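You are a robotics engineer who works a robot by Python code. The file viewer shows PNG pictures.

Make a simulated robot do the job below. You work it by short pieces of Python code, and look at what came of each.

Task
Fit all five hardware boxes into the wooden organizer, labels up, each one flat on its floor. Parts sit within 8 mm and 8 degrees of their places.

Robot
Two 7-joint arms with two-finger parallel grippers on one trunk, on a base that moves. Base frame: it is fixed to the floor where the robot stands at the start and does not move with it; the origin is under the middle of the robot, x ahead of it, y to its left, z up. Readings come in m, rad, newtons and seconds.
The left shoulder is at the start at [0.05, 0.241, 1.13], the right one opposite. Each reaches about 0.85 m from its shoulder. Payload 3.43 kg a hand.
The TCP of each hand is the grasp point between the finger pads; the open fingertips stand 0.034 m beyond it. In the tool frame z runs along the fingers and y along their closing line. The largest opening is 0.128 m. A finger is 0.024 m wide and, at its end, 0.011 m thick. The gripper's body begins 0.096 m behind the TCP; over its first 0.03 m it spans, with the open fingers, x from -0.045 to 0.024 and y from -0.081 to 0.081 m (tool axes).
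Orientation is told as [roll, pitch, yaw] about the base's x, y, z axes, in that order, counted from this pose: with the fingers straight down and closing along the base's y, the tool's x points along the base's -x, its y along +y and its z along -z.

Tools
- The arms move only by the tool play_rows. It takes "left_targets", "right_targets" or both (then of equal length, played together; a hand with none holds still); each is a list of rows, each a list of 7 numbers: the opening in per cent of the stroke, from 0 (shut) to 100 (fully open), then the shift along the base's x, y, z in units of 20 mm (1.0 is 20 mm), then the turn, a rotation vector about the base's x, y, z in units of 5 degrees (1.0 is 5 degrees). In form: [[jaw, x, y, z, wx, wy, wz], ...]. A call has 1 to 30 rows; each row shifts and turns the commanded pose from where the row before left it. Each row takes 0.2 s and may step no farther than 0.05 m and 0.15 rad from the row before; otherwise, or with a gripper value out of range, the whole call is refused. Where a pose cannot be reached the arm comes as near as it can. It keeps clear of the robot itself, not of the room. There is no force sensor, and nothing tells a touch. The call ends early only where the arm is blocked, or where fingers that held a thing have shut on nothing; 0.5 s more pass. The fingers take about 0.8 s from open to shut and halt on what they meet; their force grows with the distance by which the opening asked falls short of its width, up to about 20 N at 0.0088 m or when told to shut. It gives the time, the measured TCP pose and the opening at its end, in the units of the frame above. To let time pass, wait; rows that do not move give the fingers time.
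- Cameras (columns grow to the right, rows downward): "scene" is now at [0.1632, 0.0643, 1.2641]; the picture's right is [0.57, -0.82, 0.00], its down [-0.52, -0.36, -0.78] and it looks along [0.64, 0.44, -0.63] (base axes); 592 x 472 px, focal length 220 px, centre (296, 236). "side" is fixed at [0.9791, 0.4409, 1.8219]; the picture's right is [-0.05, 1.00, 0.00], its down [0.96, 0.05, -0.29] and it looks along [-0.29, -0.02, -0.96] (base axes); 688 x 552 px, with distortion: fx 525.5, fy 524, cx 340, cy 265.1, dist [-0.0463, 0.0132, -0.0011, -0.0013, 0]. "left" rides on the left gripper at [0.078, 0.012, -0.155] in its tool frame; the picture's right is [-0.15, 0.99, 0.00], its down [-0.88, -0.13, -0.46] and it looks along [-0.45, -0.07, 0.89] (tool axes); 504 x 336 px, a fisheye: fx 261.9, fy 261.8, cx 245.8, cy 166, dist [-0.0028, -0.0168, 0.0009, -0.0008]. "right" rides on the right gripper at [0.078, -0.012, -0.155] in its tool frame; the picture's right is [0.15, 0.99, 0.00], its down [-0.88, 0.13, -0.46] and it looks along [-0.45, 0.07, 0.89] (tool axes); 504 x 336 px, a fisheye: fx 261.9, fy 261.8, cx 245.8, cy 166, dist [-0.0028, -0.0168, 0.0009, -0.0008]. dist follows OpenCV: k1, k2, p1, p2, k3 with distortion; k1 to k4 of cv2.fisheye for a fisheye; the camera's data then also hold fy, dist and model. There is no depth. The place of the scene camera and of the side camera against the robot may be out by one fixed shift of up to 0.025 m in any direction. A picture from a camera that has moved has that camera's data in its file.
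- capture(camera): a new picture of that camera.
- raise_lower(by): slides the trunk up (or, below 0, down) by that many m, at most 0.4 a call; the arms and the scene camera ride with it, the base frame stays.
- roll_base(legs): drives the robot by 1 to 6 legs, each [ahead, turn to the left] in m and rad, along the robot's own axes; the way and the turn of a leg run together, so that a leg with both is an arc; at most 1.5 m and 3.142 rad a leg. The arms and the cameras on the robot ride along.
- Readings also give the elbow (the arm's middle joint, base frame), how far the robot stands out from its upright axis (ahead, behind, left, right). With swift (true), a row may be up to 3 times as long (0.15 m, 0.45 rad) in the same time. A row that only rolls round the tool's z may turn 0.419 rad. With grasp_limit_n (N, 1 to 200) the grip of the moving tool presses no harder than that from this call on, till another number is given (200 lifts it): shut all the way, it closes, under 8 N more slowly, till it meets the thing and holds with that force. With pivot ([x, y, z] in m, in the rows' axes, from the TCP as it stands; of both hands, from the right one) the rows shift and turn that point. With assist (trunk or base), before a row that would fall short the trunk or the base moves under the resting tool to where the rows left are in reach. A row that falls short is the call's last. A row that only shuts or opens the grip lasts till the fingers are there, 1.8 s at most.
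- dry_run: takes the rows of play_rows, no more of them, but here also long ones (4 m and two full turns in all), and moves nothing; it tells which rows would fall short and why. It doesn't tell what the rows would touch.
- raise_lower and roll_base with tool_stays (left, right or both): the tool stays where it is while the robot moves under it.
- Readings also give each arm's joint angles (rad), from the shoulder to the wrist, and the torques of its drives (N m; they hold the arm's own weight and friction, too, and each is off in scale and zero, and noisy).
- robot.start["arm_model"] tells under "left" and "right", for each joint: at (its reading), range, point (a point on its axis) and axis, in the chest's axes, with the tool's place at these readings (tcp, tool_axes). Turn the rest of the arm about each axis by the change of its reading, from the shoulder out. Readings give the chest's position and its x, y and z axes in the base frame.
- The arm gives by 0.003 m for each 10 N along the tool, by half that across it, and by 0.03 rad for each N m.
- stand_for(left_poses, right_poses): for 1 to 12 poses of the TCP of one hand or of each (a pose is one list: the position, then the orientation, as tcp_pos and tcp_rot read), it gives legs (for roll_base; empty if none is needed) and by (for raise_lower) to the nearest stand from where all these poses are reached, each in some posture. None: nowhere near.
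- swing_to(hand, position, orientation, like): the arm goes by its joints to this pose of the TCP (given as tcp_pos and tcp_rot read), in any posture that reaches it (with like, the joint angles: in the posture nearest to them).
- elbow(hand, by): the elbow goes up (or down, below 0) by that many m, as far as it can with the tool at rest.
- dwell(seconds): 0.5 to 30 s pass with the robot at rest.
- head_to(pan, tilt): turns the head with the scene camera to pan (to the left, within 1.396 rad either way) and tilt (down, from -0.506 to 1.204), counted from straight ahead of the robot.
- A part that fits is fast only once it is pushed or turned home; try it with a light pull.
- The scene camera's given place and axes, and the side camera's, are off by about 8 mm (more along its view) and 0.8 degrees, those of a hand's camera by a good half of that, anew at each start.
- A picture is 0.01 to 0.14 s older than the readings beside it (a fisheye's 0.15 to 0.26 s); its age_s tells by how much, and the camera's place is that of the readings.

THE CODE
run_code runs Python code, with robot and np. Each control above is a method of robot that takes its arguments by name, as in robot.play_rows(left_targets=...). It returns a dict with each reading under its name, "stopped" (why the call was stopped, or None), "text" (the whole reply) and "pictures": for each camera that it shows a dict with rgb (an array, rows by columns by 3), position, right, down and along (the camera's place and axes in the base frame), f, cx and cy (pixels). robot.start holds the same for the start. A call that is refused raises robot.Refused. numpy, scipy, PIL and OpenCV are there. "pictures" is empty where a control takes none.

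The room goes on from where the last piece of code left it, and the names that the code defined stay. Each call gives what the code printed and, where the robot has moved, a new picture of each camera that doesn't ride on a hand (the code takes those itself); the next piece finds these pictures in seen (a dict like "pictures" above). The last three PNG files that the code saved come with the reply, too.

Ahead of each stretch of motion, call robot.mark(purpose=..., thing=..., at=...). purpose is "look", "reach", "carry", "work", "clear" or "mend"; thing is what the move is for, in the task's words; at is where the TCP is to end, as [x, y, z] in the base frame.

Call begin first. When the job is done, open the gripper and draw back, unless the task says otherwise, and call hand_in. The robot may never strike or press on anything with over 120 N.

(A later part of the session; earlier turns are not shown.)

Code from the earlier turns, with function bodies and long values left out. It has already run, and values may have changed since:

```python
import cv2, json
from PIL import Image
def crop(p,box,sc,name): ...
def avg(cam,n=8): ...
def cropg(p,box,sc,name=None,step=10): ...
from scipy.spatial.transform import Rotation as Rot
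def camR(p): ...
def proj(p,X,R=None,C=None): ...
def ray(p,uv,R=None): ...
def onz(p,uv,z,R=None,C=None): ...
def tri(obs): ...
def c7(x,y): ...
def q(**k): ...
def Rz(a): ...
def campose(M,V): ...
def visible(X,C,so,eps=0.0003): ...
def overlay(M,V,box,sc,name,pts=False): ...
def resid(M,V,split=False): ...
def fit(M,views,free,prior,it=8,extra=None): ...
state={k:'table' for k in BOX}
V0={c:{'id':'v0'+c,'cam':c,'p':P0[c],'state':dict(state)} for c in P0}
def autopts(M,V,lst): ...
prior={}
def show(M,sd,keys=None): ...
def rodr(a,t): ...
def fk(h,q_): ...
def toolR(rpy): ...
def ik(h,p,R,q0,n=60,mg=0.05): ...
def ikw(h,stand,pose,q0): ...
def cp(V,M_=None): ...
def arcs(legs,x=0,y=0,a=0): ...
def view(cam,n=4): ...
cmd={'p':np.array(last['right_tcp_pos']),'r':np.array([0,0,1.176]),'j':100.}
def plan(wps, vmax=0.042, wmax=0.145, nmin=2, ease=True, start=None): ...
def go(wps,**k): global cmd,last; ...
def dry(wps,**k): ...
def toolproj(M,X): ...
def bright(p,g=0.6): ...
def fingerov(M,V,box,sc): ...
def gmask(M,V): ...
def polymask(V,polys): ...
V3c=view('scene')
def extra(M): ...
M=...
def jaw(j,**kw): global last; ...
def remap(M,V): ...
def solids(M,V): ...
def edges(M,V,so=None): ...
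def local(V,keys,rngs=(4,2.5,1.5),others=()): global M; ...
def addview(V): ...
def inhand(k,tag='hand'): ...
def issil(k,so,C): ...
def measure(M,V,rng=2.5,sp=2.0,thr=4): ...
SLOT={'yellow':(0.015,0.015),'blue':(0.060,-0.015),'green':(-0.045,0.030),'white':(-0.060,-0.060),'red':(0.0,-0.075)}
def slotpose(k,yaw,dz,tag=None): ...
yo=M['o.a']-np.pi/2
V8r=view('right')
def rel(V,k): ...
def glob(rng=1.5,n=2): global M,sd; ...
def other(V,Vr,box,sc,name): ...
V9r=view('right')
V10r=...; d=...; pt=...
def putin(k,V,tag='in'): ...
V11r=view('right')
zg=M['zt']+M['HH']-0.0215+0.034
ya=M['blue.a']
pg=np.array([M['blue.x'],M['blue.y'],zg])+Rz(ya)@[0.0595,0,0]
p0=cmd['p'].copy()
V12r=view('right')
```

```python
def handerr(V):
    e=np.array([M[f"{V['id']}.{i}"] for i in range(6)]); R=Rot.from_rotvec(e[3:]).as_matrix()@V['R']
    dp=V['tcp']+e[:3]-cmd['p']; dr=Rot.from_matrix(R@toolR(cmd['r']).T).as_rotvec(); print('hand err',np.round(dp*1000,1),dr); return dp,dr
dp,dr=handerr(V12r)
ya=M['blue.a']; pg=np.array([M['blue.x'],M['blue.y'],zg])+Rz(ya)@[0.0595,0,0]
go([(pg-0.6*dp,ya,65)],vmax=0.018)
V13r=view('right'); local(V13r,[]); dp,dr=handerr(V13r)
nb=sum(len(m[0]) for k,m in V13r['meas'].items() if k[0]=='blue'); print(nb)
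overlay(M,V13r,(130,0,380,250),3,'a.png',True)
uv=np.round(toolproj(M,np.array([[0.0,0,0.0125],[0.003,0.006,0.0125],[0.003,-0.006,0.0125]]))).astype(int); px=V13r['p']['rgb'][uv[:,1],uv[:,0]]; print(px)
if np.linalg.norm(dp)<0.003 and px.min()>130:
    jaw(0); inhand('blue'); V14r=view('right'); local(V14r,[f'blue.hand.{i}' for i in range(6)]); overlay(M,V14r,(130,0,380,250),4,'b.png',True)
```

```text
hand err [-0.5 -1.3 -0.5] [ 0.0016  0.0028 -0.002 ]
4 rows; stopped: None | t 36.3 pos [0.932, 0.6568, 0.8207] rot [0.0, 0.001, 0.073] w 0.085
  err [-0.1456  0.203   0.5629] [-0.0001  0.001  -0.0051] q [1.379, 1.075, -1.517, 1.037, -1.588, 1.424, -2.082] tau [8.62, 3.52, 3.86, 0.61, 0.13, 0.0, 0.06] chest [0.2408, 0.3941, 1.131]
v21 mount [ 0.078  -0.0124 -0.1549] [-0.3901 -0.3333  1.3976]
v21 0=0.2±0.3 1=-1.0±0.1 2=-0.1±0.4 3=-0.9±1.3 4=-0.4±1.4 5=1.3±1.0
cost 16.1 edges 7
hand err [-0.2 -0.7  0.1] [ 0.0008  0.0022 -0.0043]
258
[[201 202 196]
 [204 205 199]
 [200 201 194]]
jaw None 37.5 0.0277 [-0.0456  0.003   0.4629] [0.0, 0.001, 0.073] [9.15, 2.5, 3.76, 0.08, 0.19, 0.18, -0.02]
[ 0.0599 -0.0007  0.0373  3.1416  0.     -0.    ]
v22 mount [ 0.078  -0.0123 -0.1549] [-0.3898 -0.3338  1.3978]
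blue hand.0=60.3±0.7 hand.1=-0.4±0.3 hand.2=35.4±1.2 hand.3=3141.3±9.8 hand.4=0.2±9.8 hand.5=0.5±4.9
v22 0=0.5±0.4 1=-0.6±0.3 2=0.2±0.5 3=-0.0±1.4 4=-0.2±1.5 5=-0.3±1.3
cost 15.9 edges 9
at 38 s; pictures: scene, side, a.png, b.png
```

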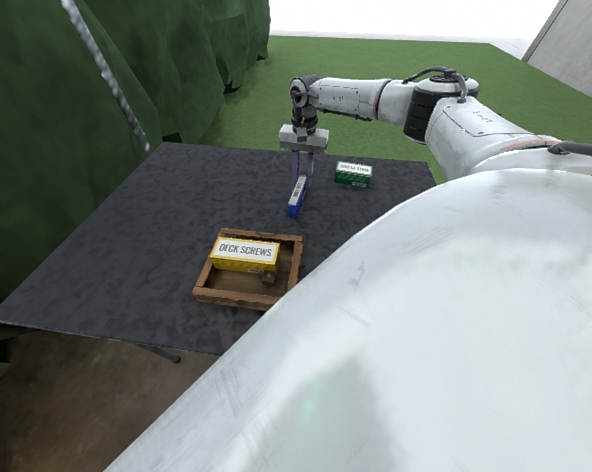

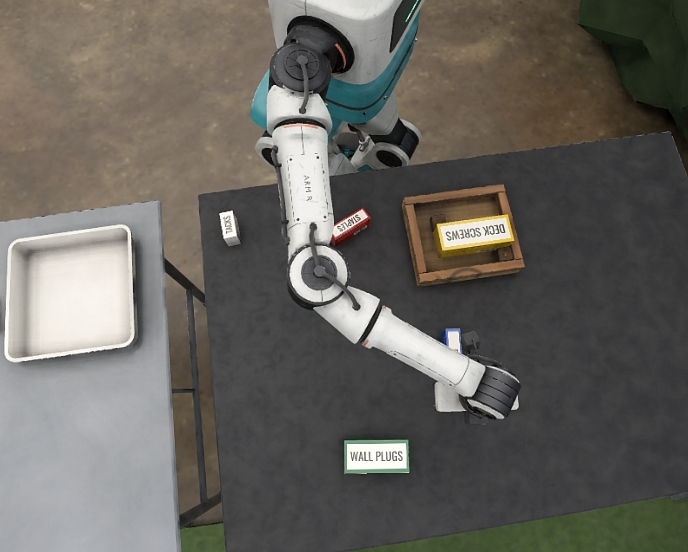

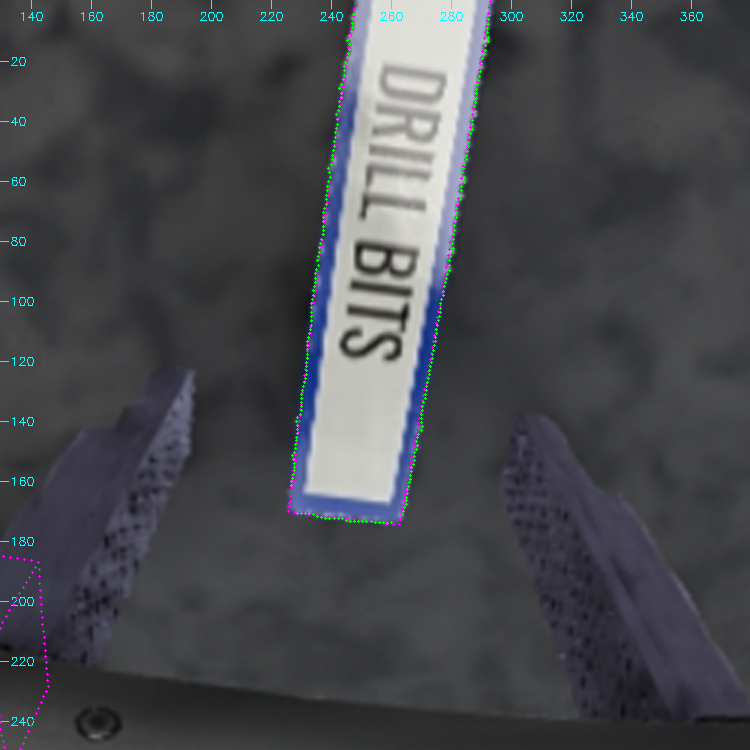

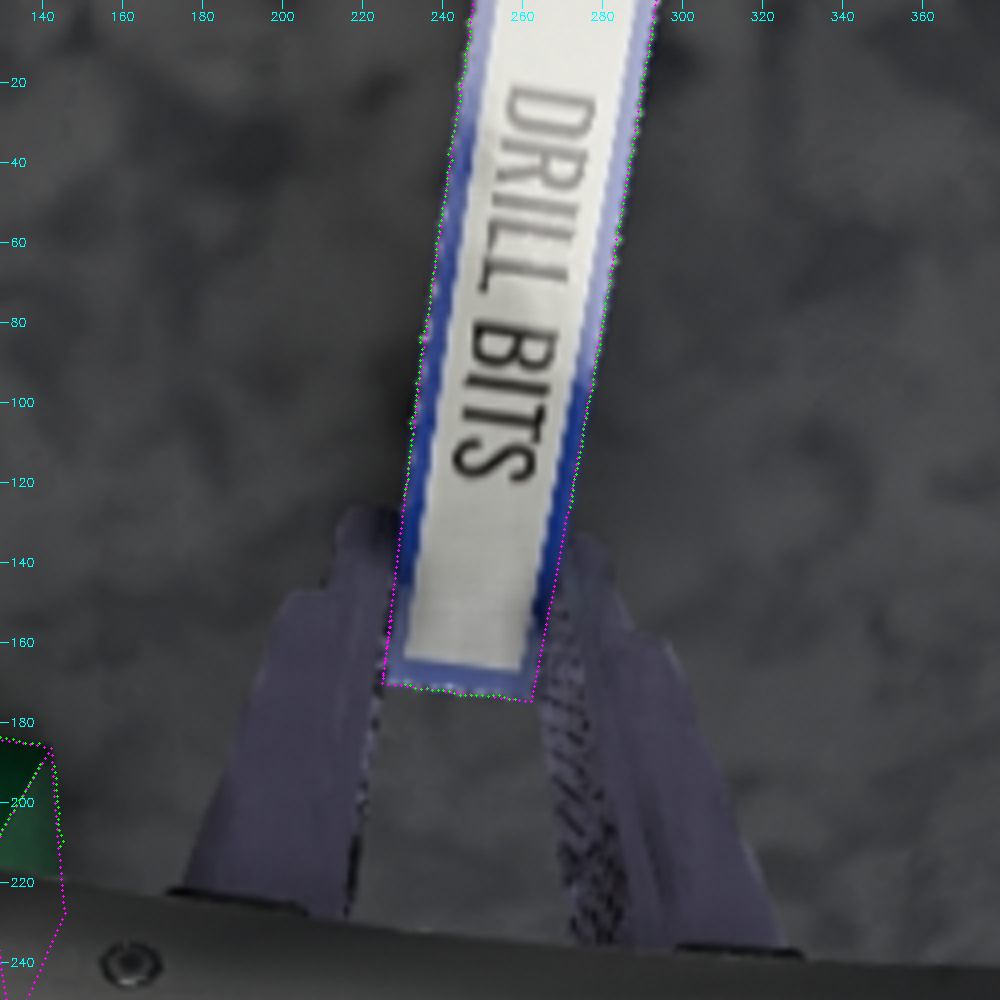

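```python
def tighten(k,tag='hand'):
    prior[f'{k}.{tag}.2']=(prior[f'{k}.{tag}.2'][0],0.0003)
    for i in(3,4): prior[f'{k}.{tag}.{i}']=(prior[f'{k}.{tag}.{i}'][0],0.004)
tighten('blue'); local(V14r,[f'blue.hand.{i}' for i in range(6)])
SLOT['blue']=(0.0596,-0.015)
robot.mark(purpose='carry',thing='drill bits box',at=slotpose('blue',yo,0).tolist())
go([(cmd['p']+[0,0,0.04],ya,0)],vmax=0.018)
V15r=view('right'); V15c=view('scene')
Image.fromarray(np.hstack([cropg(V14r['p'],(200,0,320,200),5),cropg(V15r['p'],(200,0,320,200),5)])).save('a.png'); cropg(V15c['p'],(260,130,350,230),8,'b.png');
```

```text
blue hand.0=59.3±0.3 hand.1=-0.3±0.2 hand.2=37.2±0.3 hand.3=3141.5±4.0 hand.4=0.0±4.0 hand.5=0.1±5.2
v22 0=0.5±0.4 1=-0.6±0.3 2=0.3±0.5 3=-0.0±1.4 4=-0.2±1.5 5=-0.4±1.3
cost 17.8 edges 9
4 rows; stopped: None | t 38.6 pos [0.932, 0.6558, 0.8604] rot [0.004, -0.003, 0.074] w 0.0277
  err [-0.1456 -0.797   0.2629] [ 0.0042 -0.0027 -0.0041] q [1.452, 1.1, -1.494, 1.077, -1.606, 1.515, -2.065] tau [9.45, 1.5, 4.49, 0.2, 0.31, 0.2, -0.03] chest [0.241, 0.3942, 1.131]
v23 mount [ 0.0786 -0.0103 -0.1539] [-0.3883 -0.3381  1.3955]
at 39 s; pictures: scene, side, a.png, b.png
```

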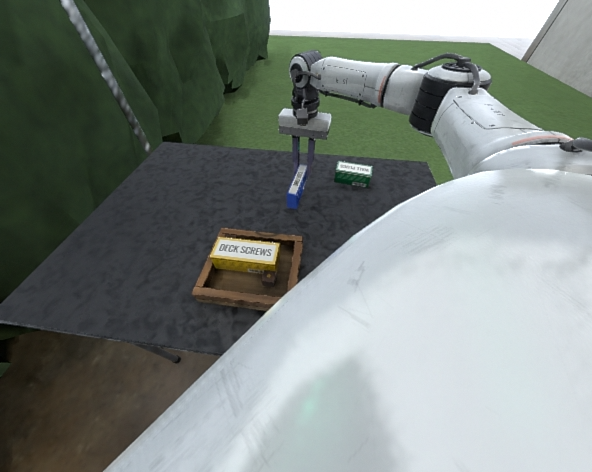

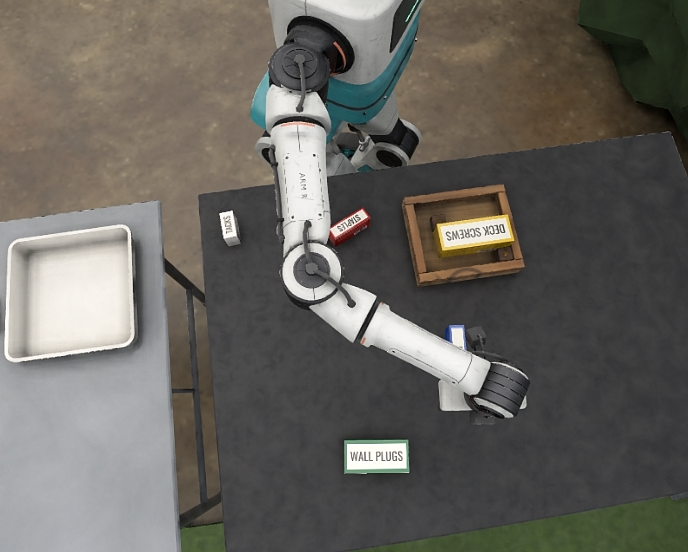

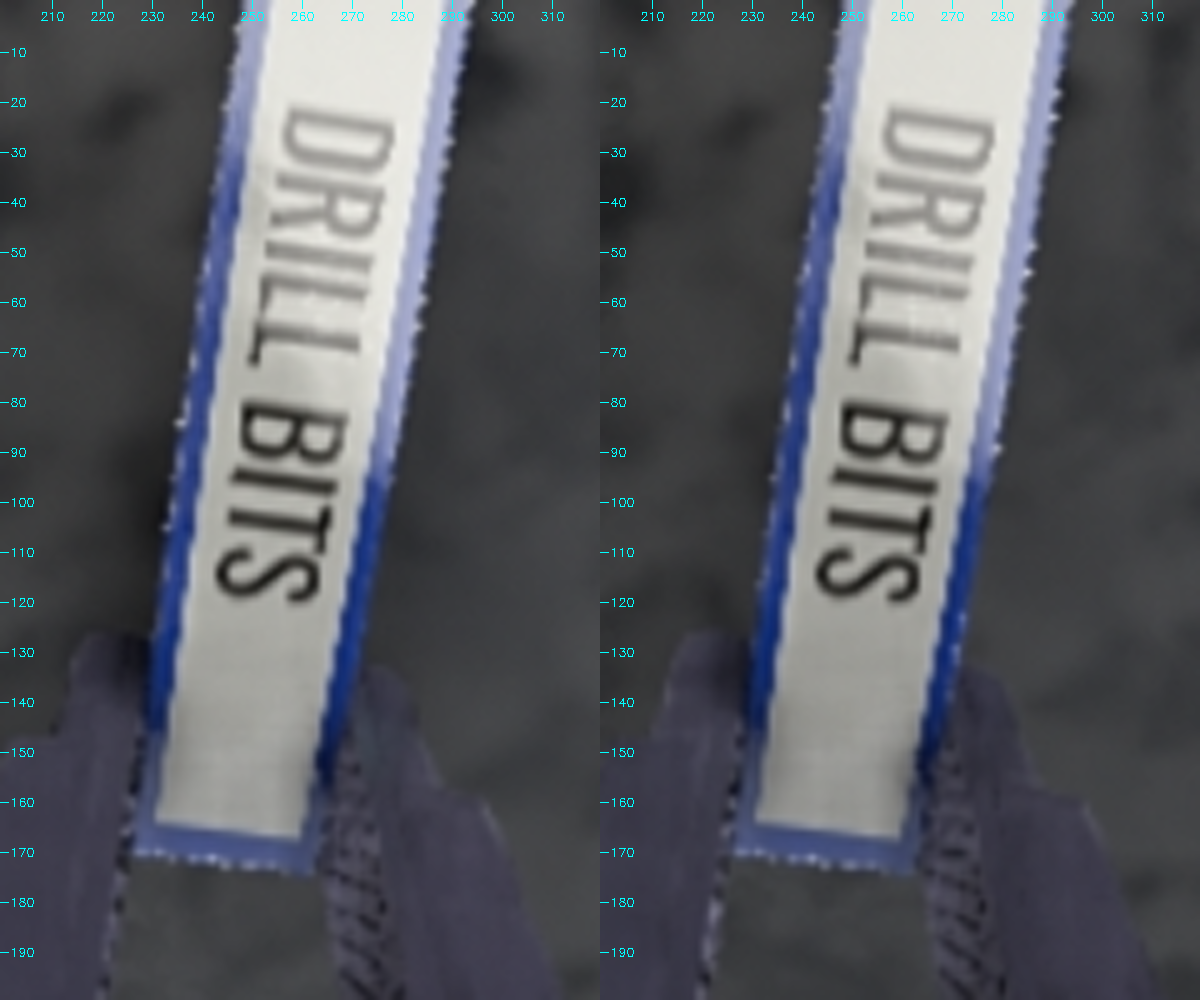

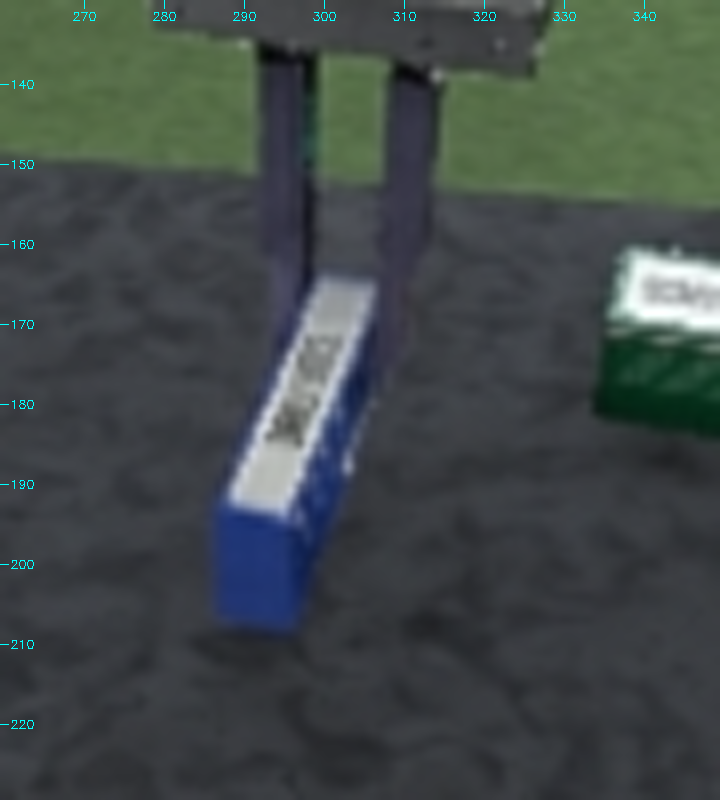

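```python
ph=slotpose('blue',yo,0.056); p0=cmd['p'].copy(); print(ph)
go([([p0[0]-0.03,p0[1],0.915],ya-0.2,0),([ph[0]+0.01,ph[1],0.925],yo,0),(ph,yo,0)],vmax=0.035,wmax=0.135)
V16r=view('right'); V16c=view('scene'); V16s=view('side')
local(V16r,[f'blue.hand.{i}' for i in range(6)]+['yellow.in.'+a for a in 'vua'],others=[V14r,V11r]); d,da=rel(V16r,'blue'); handerr(V16r)
overlay(M,V16r,(70,0,400,250),4,'a.png',True); other(V16c,V16r,(170,180,330,320),7,'b.png'); other(V16s,V16r,(380,165,550,305),6,'c.png')
```

```text
[0.6672 0.6083 0.8969]
13 rows; stopped: None | t 41.6 pos [0.6664, 0.6072, 0.8952] rot [-0.009, -0.003, -1.372] w 0.0277
  err [-0.804  -1.1396 -1.7123] [-0.0047  0.0082  0.0008] q [1.459, 1.278, -1.449, 2.171, -1.58, 1.6, 0.297] tau [6.88, 1.76, 4.76, 0.57, 0.19, -0.21, -0.06] chest [0.2414, 0.395, 1.1323]
v25 mount [ 0.0783 -0.011  -0.1568] [-0.3894 -0.3366  1.3948]
blue hand.0=59.4±0.2 hand.1=-0.3±0.1 hand.2=37.1±0.3 hand.3=3141.5±4.0 hand.4=0.0±4.0 hand.5=-3.5±3.5
yellow in.v=14.2±0.1 in.u=16.1±0.3 in.a=1568.8±3.3
v25 0=0.8±0.2 1=0.3±0.2 2=0.3±0.3 3=-1.0±1.3 4=-3.8±1.0 5=-0.7±0.6
cost 153.4 edges 30
blue offset v,u,z mm [ 0.15 -0.86 54.96] dyaw -0.0033 tilt [0.0051 0.0044 1.    ]
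[[73.4, -89.9, 55.2], [73.9, 58.1, 54.6], [46.1, 58.2, 54.7], [45.6, -89.8, 55.4]]
hand err [ 0.6 -0.6 -0.8] [-0.0053  0.0042  0.0005]
at 42 s; pictures: scene, side, a.png, b.png, c.png
```

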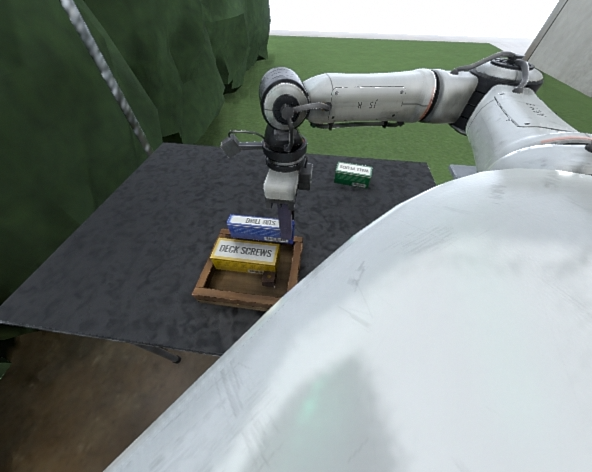

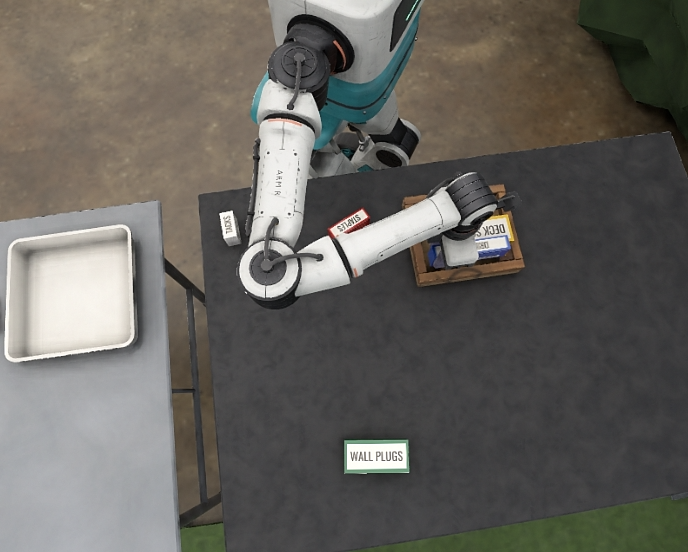

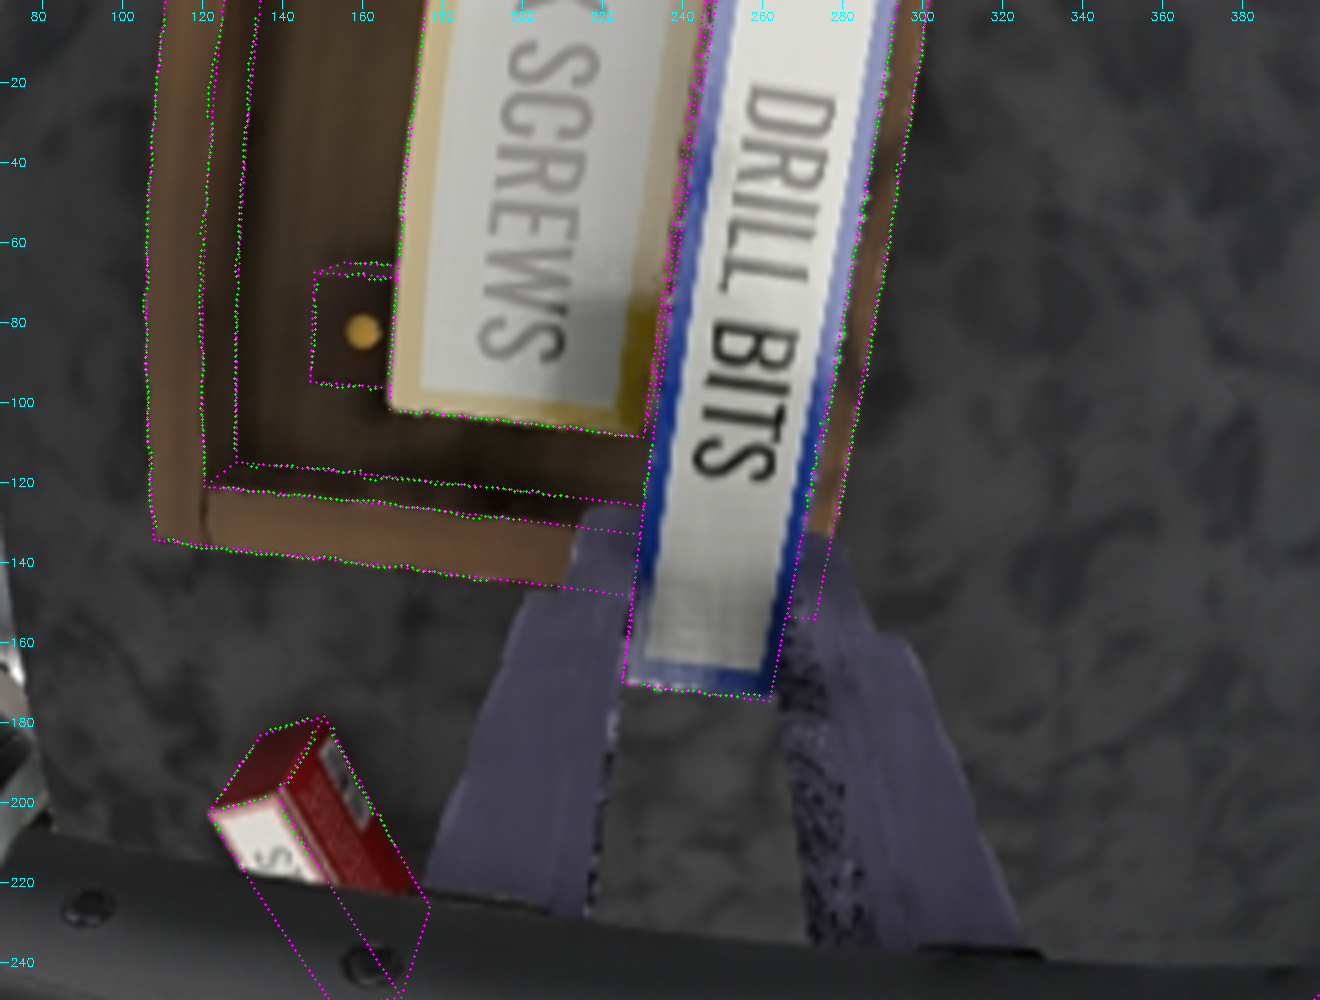

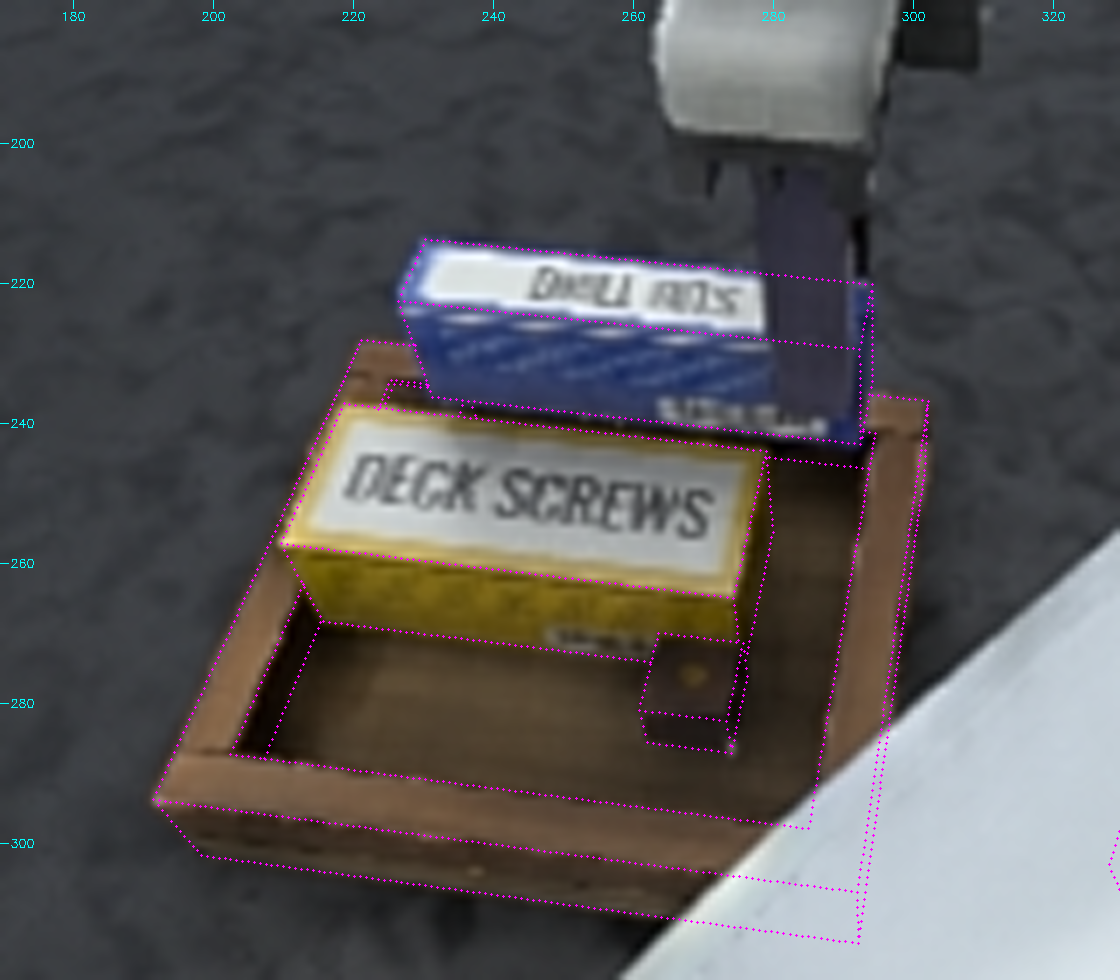

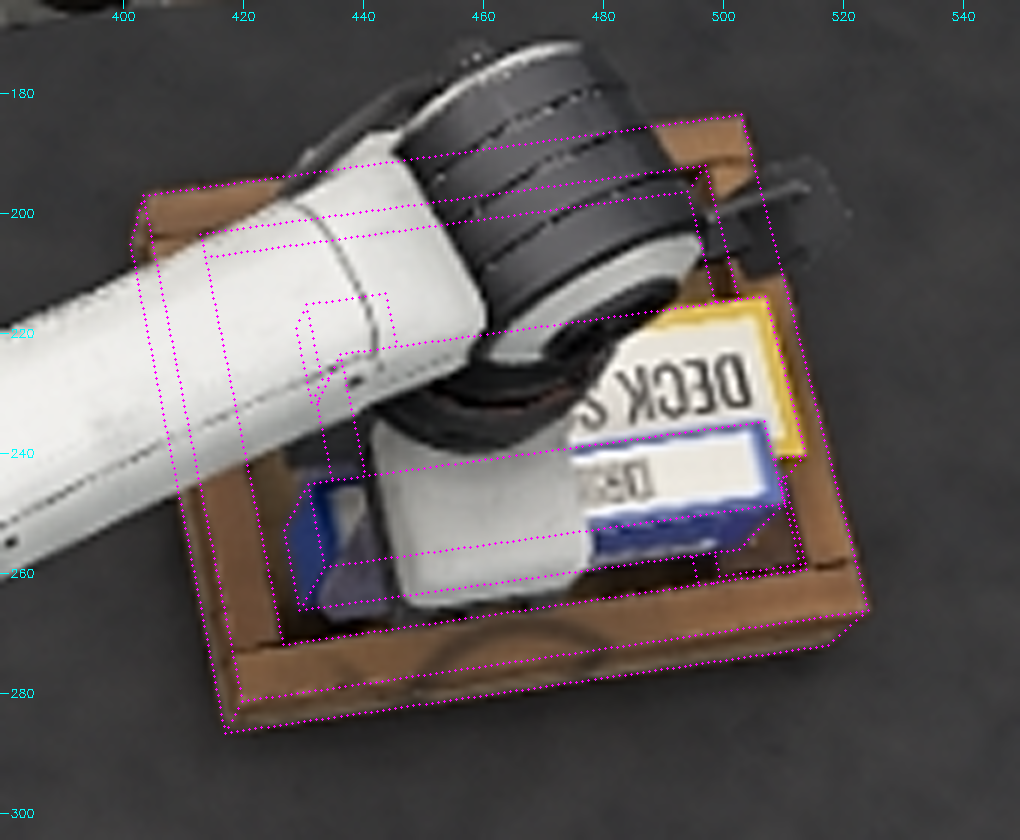

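```python
def lower(k,dz,yaw,gain=0.7,v=0.012,box=(70,0,400,250)):
    global d,da
    go([(cmd['p']-d*[gain,gain,1]+[0,0,dz],yaw,0)],vmax=v)
    V=view('right'); local(V,[]); d,da=rel(V,k); handerr(V)
    print({kk[1:]:round(float(np.median(r_)),2) for kk,r_ in resid(M,V,True).items() if kk[0]==k})
    overlay(M,V,box,4,'a.png',True); return V
yb=yo+0.002
V17r=lower('blue',0.027,yb)
V17c=view('scene'); V17s=view('side'); other(V17c,V17r,(170,180,330,320),7,'b.png'); other(V17s,V17r,(380,165,550,305),6,'c.png')
```

```text
4 rows; stopped: None | t 42.7 pos [0.6663, 0.6078, 0.869] rot [-0.003, 0.003, -1.37] w 0.0277
  err [-0.685  -1.1089  0.0503] [0.0023 0.0035 0.0008] q [1.398, 1.274, -1.48, 2.171, -1.653, 1.534, 0.3] tau [6.8, 2.71, 4.9, 0.72, 0.1, -0.19, -0.01] chest [0.2414, 0.395, 1.1323]
v28 mount [ 0.0782 -0.0114 -0.1546] [-0.3904 -0.3361  1.397 ]
v28 0=0.2±0.2 1=0.4±0.2 2=0.2±0.3 3=-0.8±1.3 4=-3.0±0.9 5=0.5±0.6
cost 65.9 edges 28
blue offset v,u,z mm [-0.41  0.33 28.01] dyaw -0.0012 tilt [-0.0009 -0.002   1.    ]
[[73.0, -88.7, 27.9], [73.1, 59.3, 28.2], [45.4, 59.4, 28.1], [45.2, -88.7, 27.9]]
hand err [-0.1 -0.5 -0.2] [ 0.0021 -0.0004  0.0007]
{('t', 0): -0.37, ('t', 2): -0.5, ('t', 3): 0.25}
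at 43 s; pictures: scene, side, a.png, b.png, c.png
```

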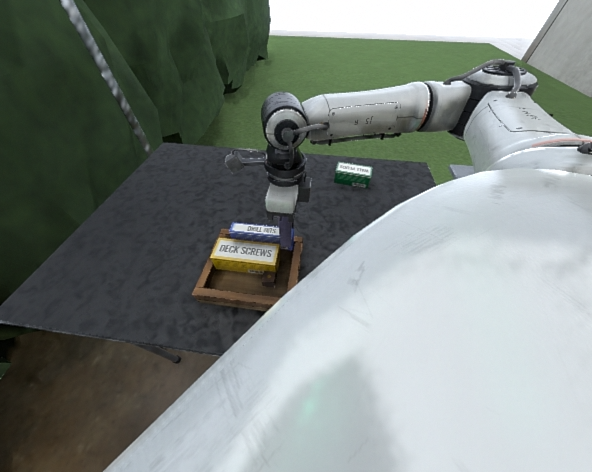

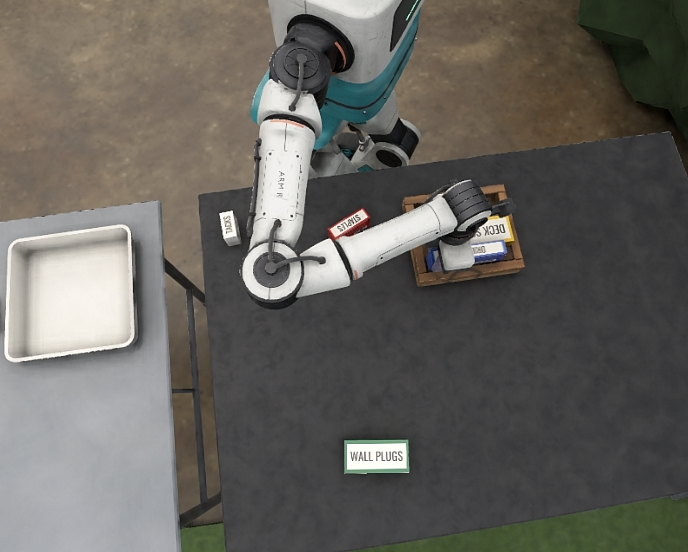

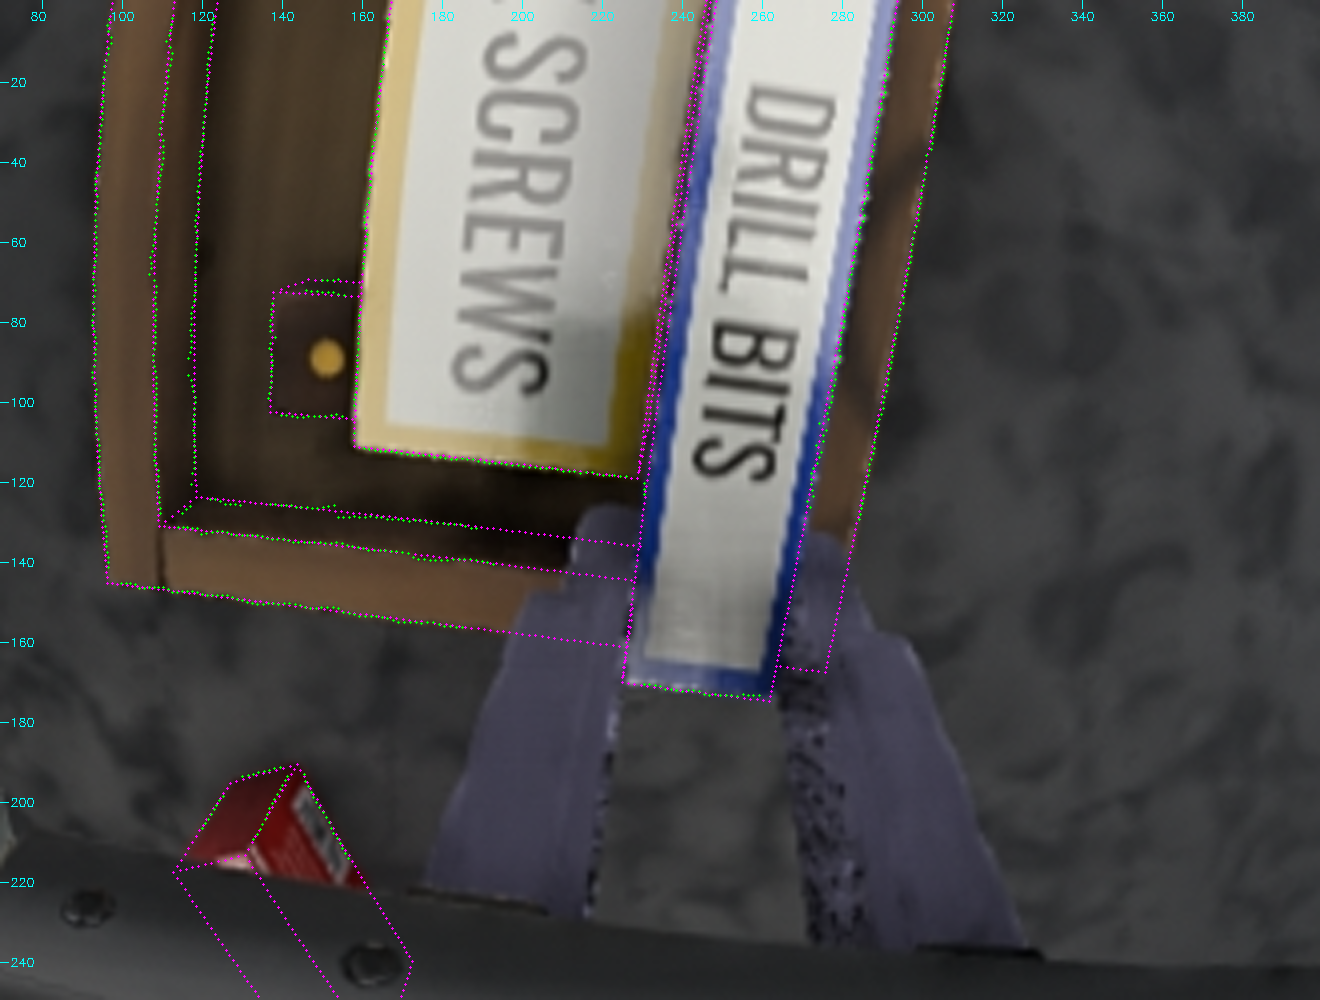

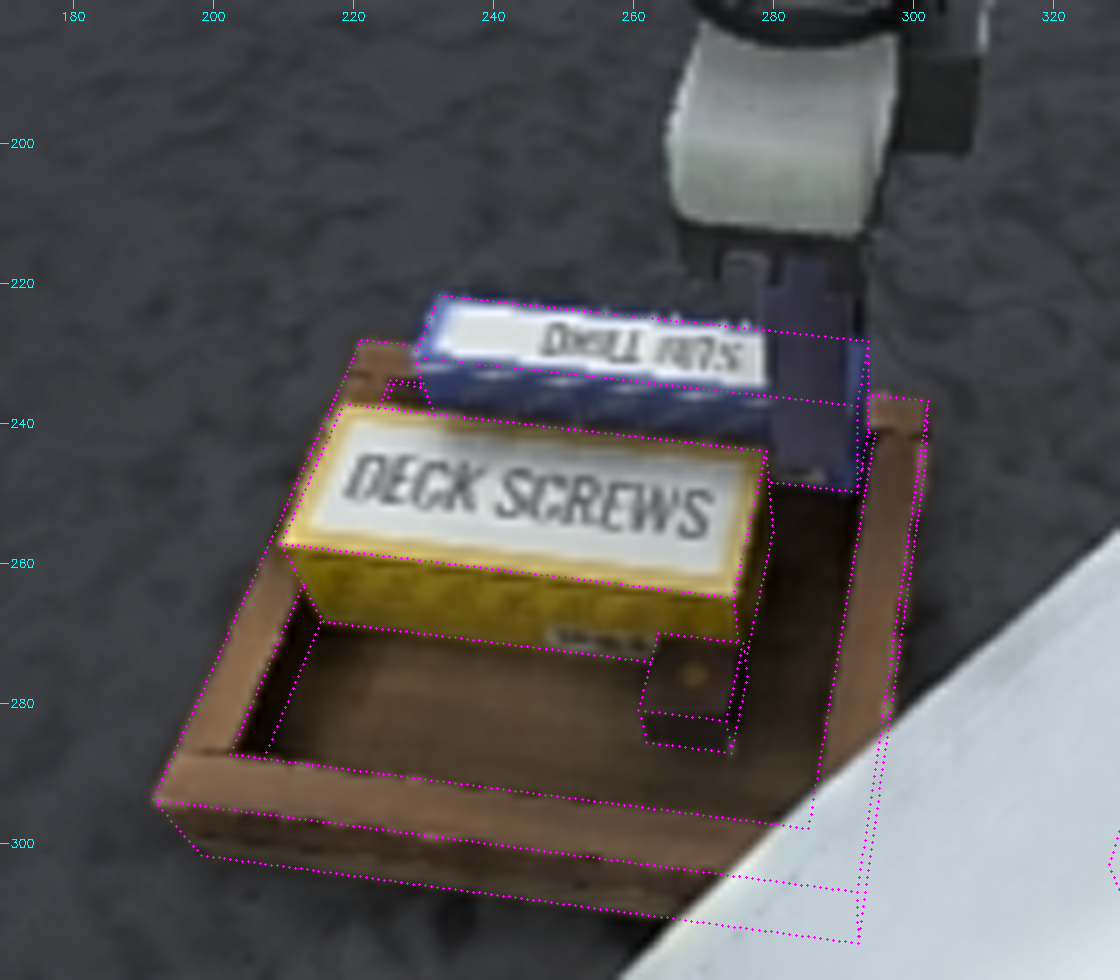

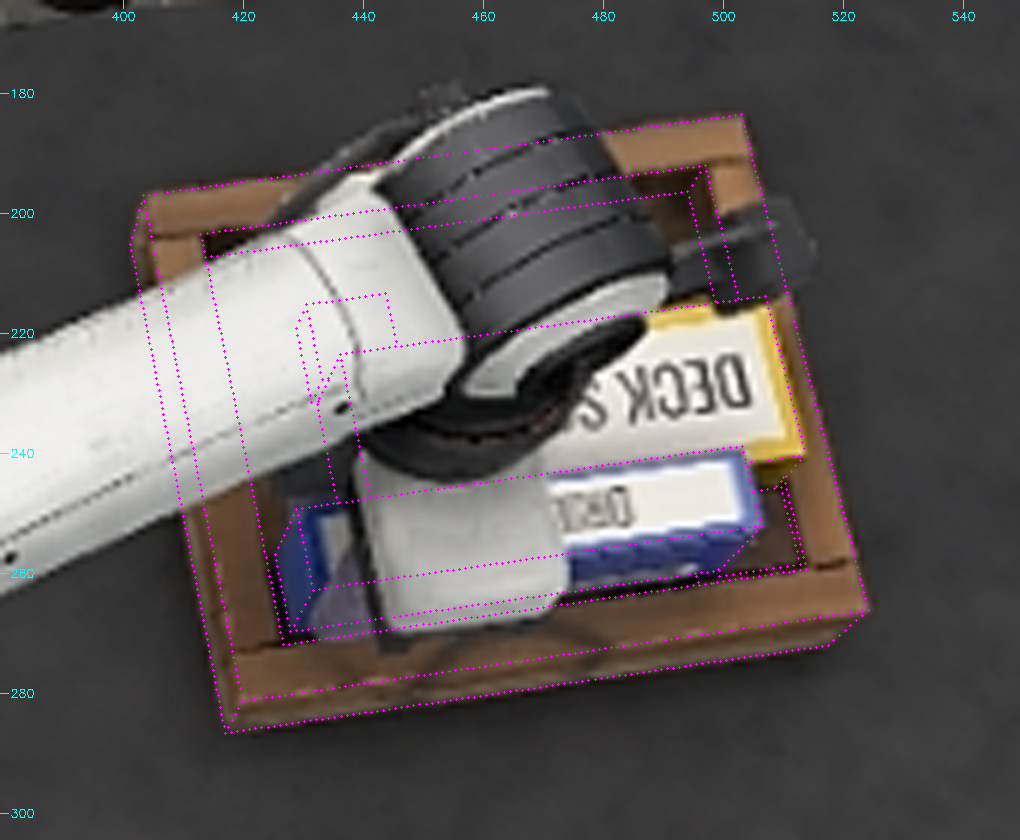

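```python
def slip(Va,Vb,box):
    x0,y0,x1,y1=box; a=Va['p']['f32'][y0:y1,x0:x1].mean(2).astype(np.float32); b=Vb['p']['f32'][y0-6:y1+6,x0-6:x1+6].mean(2).astype(np.float32)
    m=cv2.matchTemplate(b,a,cv2.TM_CCOEFF_NORMED); j=np.array(np.unravel_index(m.argmax(),m.shape))-6; print('slip px',j,round(float(m.max()),3)); return abs(j).max()
V18r=lower('blue',0.016,yb,gain=0.5,v=0.008)
if slip(V17r,V18r,(254,20,274,110))==0 and abs(d[2]-0.016)<0.002:
    V19r=lower('blue',0.0,yb,gain=0.5,v=0.009); slip(V17r,V19r,(254,20,274,110))
    Vc=view('scene'); other(Vc,V19r,(170,180,330,320),7,'b.png')
```

```text
3 rows; stopped: None | t 43.6 pos [0.6674, 0.6076, 0.8567] rot [-0.003, 0.003, -1.37] w 0.0277
  err [ 0.1792 -1.1863 -0.2361] [0.0023 0.0035 0.0008] q [1.372, 1.276, -1.494, 2.168, -1.681, 1.506, 0.297] tau [6.59, 2.64, 4.8, 0.83, 0.09, -0.2, 0.0] chest [0.2414, 0.395, 1.1323]
v31 mount [ 0.0776 -0.011  -0.1552] [-0.3911 -0.3384  1.3961]
v31 0=-0.6±0.1 1=0.2±0.2 2=-0.2±0.2 3=-0.8±1.3 4=-3.1±0.9 5=0.3±0.6
cost 70.3 edges 29
blue offset v,u,z mm [-0.06 -0.65 15.61] dyaw -0.0011 tilt [-0.0006 -0.0009  1.    ]
[[73.3, -89.7, 15.5], [73.5, 58.3, 15.7], [45.8, 58.4, 15.7], [45.6, -89.6, 15.5]]
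hand err [ 0.2 -1.2 -0.5] [ 0.001  -0.0003  0.0008]
{('t', 0): -0.5, ('t', 2): -0.37, ('t', 3): 0.25}
slip px [0 0] 0.999
4 rows; stopped: None | t 44.6 pos [0.6671, 0.6086, 0.8417] rot [-0.002, 0.004, -1.37] w 0.0277
  err [-0.0858 -0.5102  0.3747] [0.0035 0.0028 0.0008] q [1.342, 1.269, -1.51, 2.157, -1.716, 1.471, 0.297] tau [5.8, 3.07, 4.2, 1.09, 0.09, 0.06, 0.0] chest [0.2413, 0.395, 1.1323]
v32 mount [ 0.0766 -0.0107 -0.1555] [-0.3888 -0.3369  1.3969]
v32 0=-0.2±0.1 1=0.2±0.2 2=0.8±0.2 3=-1.1±1.3 4=-2.7±0.8 5=-0.0±0.6
cost 71.5 edges 29
blue offset v,u,z mm [0.42 0.1  1.78] dyaw -0.0017 tilt [-0.0008 -0.0029  1.    ]
[[73.7, -88.9, 1.6], [74.0, 59.1, 2.0], [46.3, 59.1, 2.0], [46.0, -88.9, 1.6]]
hand err [ 0.5 -0.8  1.2] [ 0.003  -0.0001  0.0002]
{('t', 0): -0.5, ('t', 2): -0.25, ('t', 3): 0.25}
slip px [0 0] 0.999
at 45 s; pictures: scene, side, a.png, b.png
```

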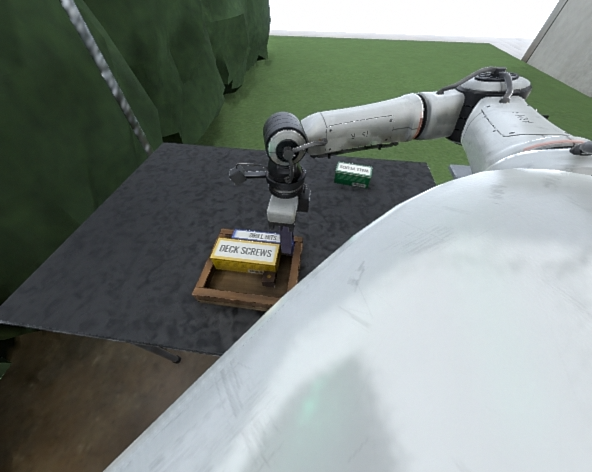

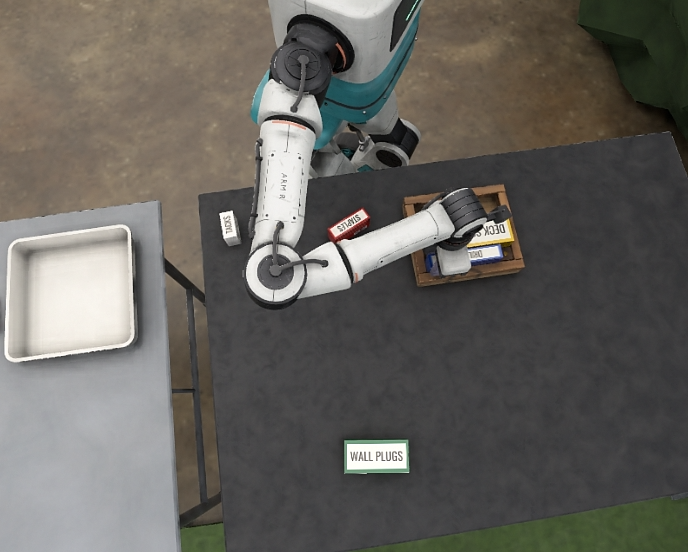

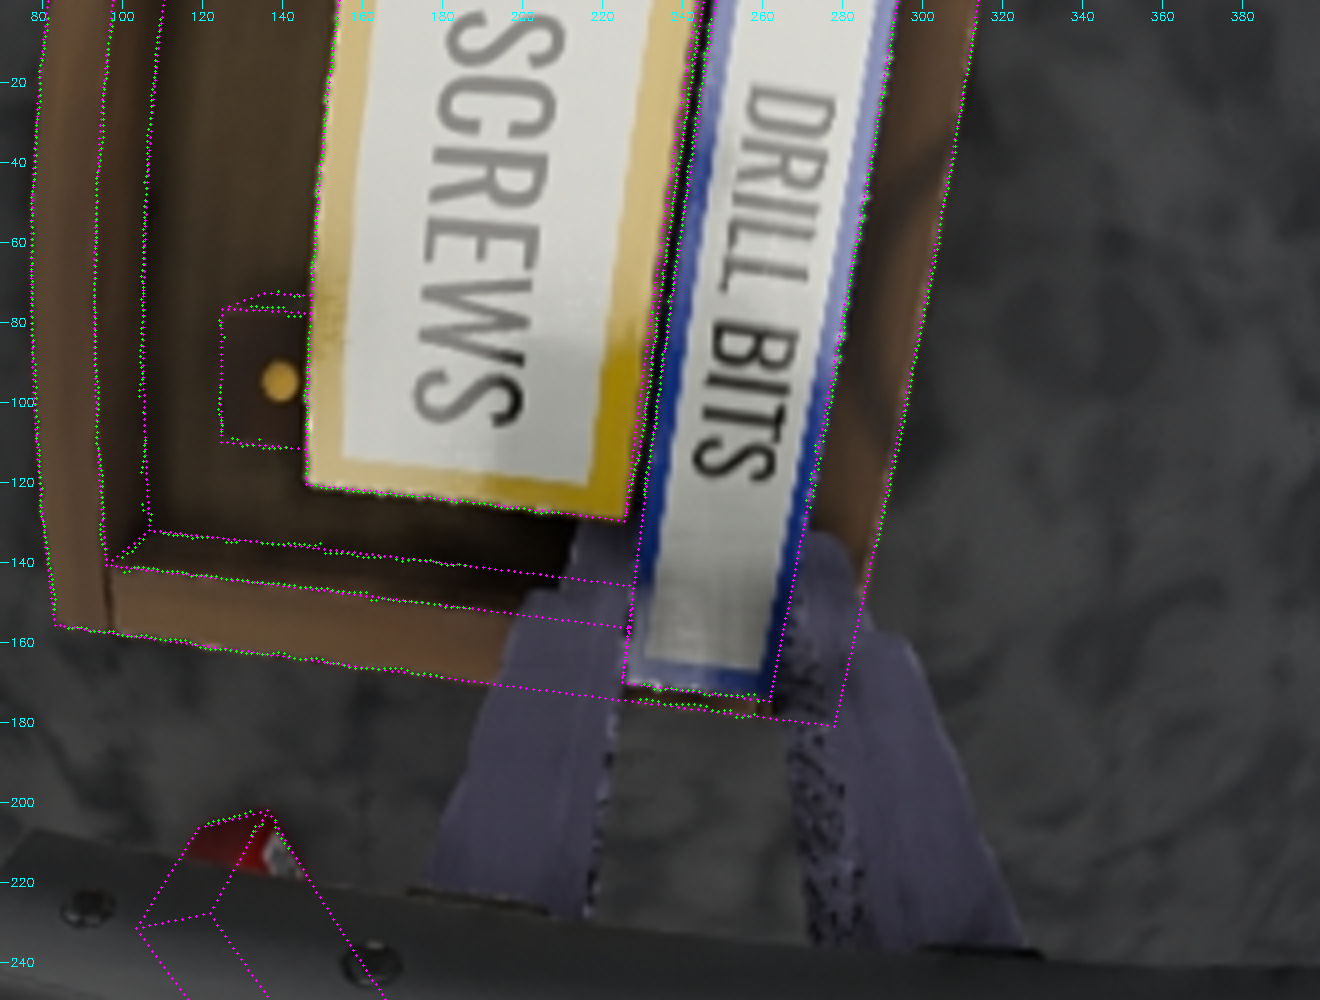

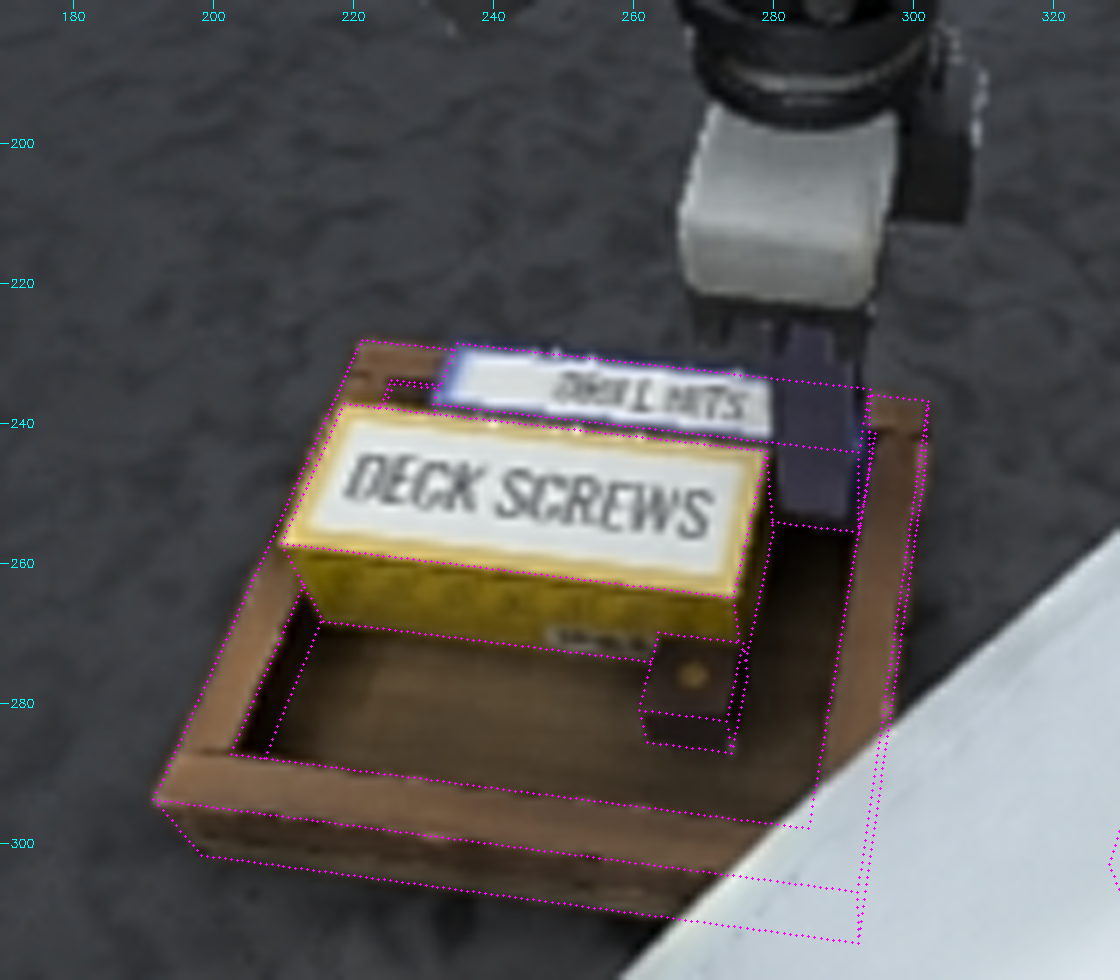

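```python
robot.mark(purpose='clear',thing='drill bits box',at=(cmd['p']+[0,0,0.05]).tolist())
jaw(34); putin('blue',V19r)
V20r=view('right'); local(V20r,['blue.in.'+a for a in 'vua'])
zg=M['zt']+M['HH']-0.019+0.034
ya=M['green.a']-np.pi/2; pg=np.array([M['green.x'],M['green.y'],zg]); p0=cmd['p'].copy()
w=[([p0[0],p0[1],0.868],yb,34),([p0[0],p0[1],0.92],yb,40),([pg[0]-0.02,pg[1]+0.005,0.905],ya,100),([pg[0],pg[1],0.855],ya,100)]
rows,_,Q=plan(w); print(Q[:6]); t_=robot.dry_run(right_targets=rows)['text']; print(t_)
if t_.startswith('every row'):
    robot.mark(purpose='reach',thing='wall plugs box',at=pg.tolist()); go(w)
    V21r=view('right'); local(V21r,[]); dp,dr=handerr(V21r); overlay(M,V21r,(100,20,400,250),4,'a.png',True)
```

```text
jaw None 45.4 0.044 [-0.9858 -0.2102  1.2747] [-0.001, -0.004, -1.369] [6.01, 2.1, 4.05, 1.11, 0.15, 0.13, 0.04]
v34 mount [ 0.0778 -0.0107 -0.1546] [-0.3909 -0.3358  1.3972]
blue in.v=60.1±0.2 in.u=-14.9±0.3 in.a=1575.4±4.9
v34 0=0.7±0.1 1=-0.0±0.1 2=-1.8±0.2 3=-1.4±1.3 4=-2.4±0.8 5=-1.0±0.6
cost 78.3 edges 30
[[ 0.6672  0.6091  0.8413  0.      0.     -1.3708 34.    ]
 [ 0.6672  0.6091  0.8594  0.      0.     -1.3708 34.3478]
 [ 0.6674  0.6091  0.8956  0.      0.     -1.3701 37.2114]
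 [ 0.6994  0.6002  0.91    0.      0.     -1.2419 44.4171]
 [ 0.7337  0.5907  0.9133  0.      0.     -1.1045 50.7198]
 [ 0.7679  0.5812  0.9142  0.      0.     -0.9671 56.7553]]
every row is in reach
14 rows; stopped: None | t 48.7 pos [1.0441, 0.5055, 0.8535] rot [-0.001, 0.002, 0.052] w 0.1278
  err [ 0.0385  0.248  -1.5   ] [-0.0011  0.0019 -0.007 ] q [1.424, 1.257, -1.508, 0.731, -1.541, 1.489, -2.55] tau [6.53, 3.18, 3.11, 0.33, 0.16, 0.01, 0.01] chest [0.2414, 0.3944, 1.1311]
v35 mount [ 0.0784 -0.0118 -0.156 ] [-0.3894 -0.3352  1.3924]
v35 0=0.2±0.2 1=-2.4±0.2 2=0.7±0.4 3=-0.7±1.5 4=-0.1±1.5 5=-0.1±1.4
cost 26.2 edges 7
hand err [-0.1 -1.9 -0.6] [-0.0014  0.0026 -0.0054]
at 49 s; pictures: scene, side, a.png
```

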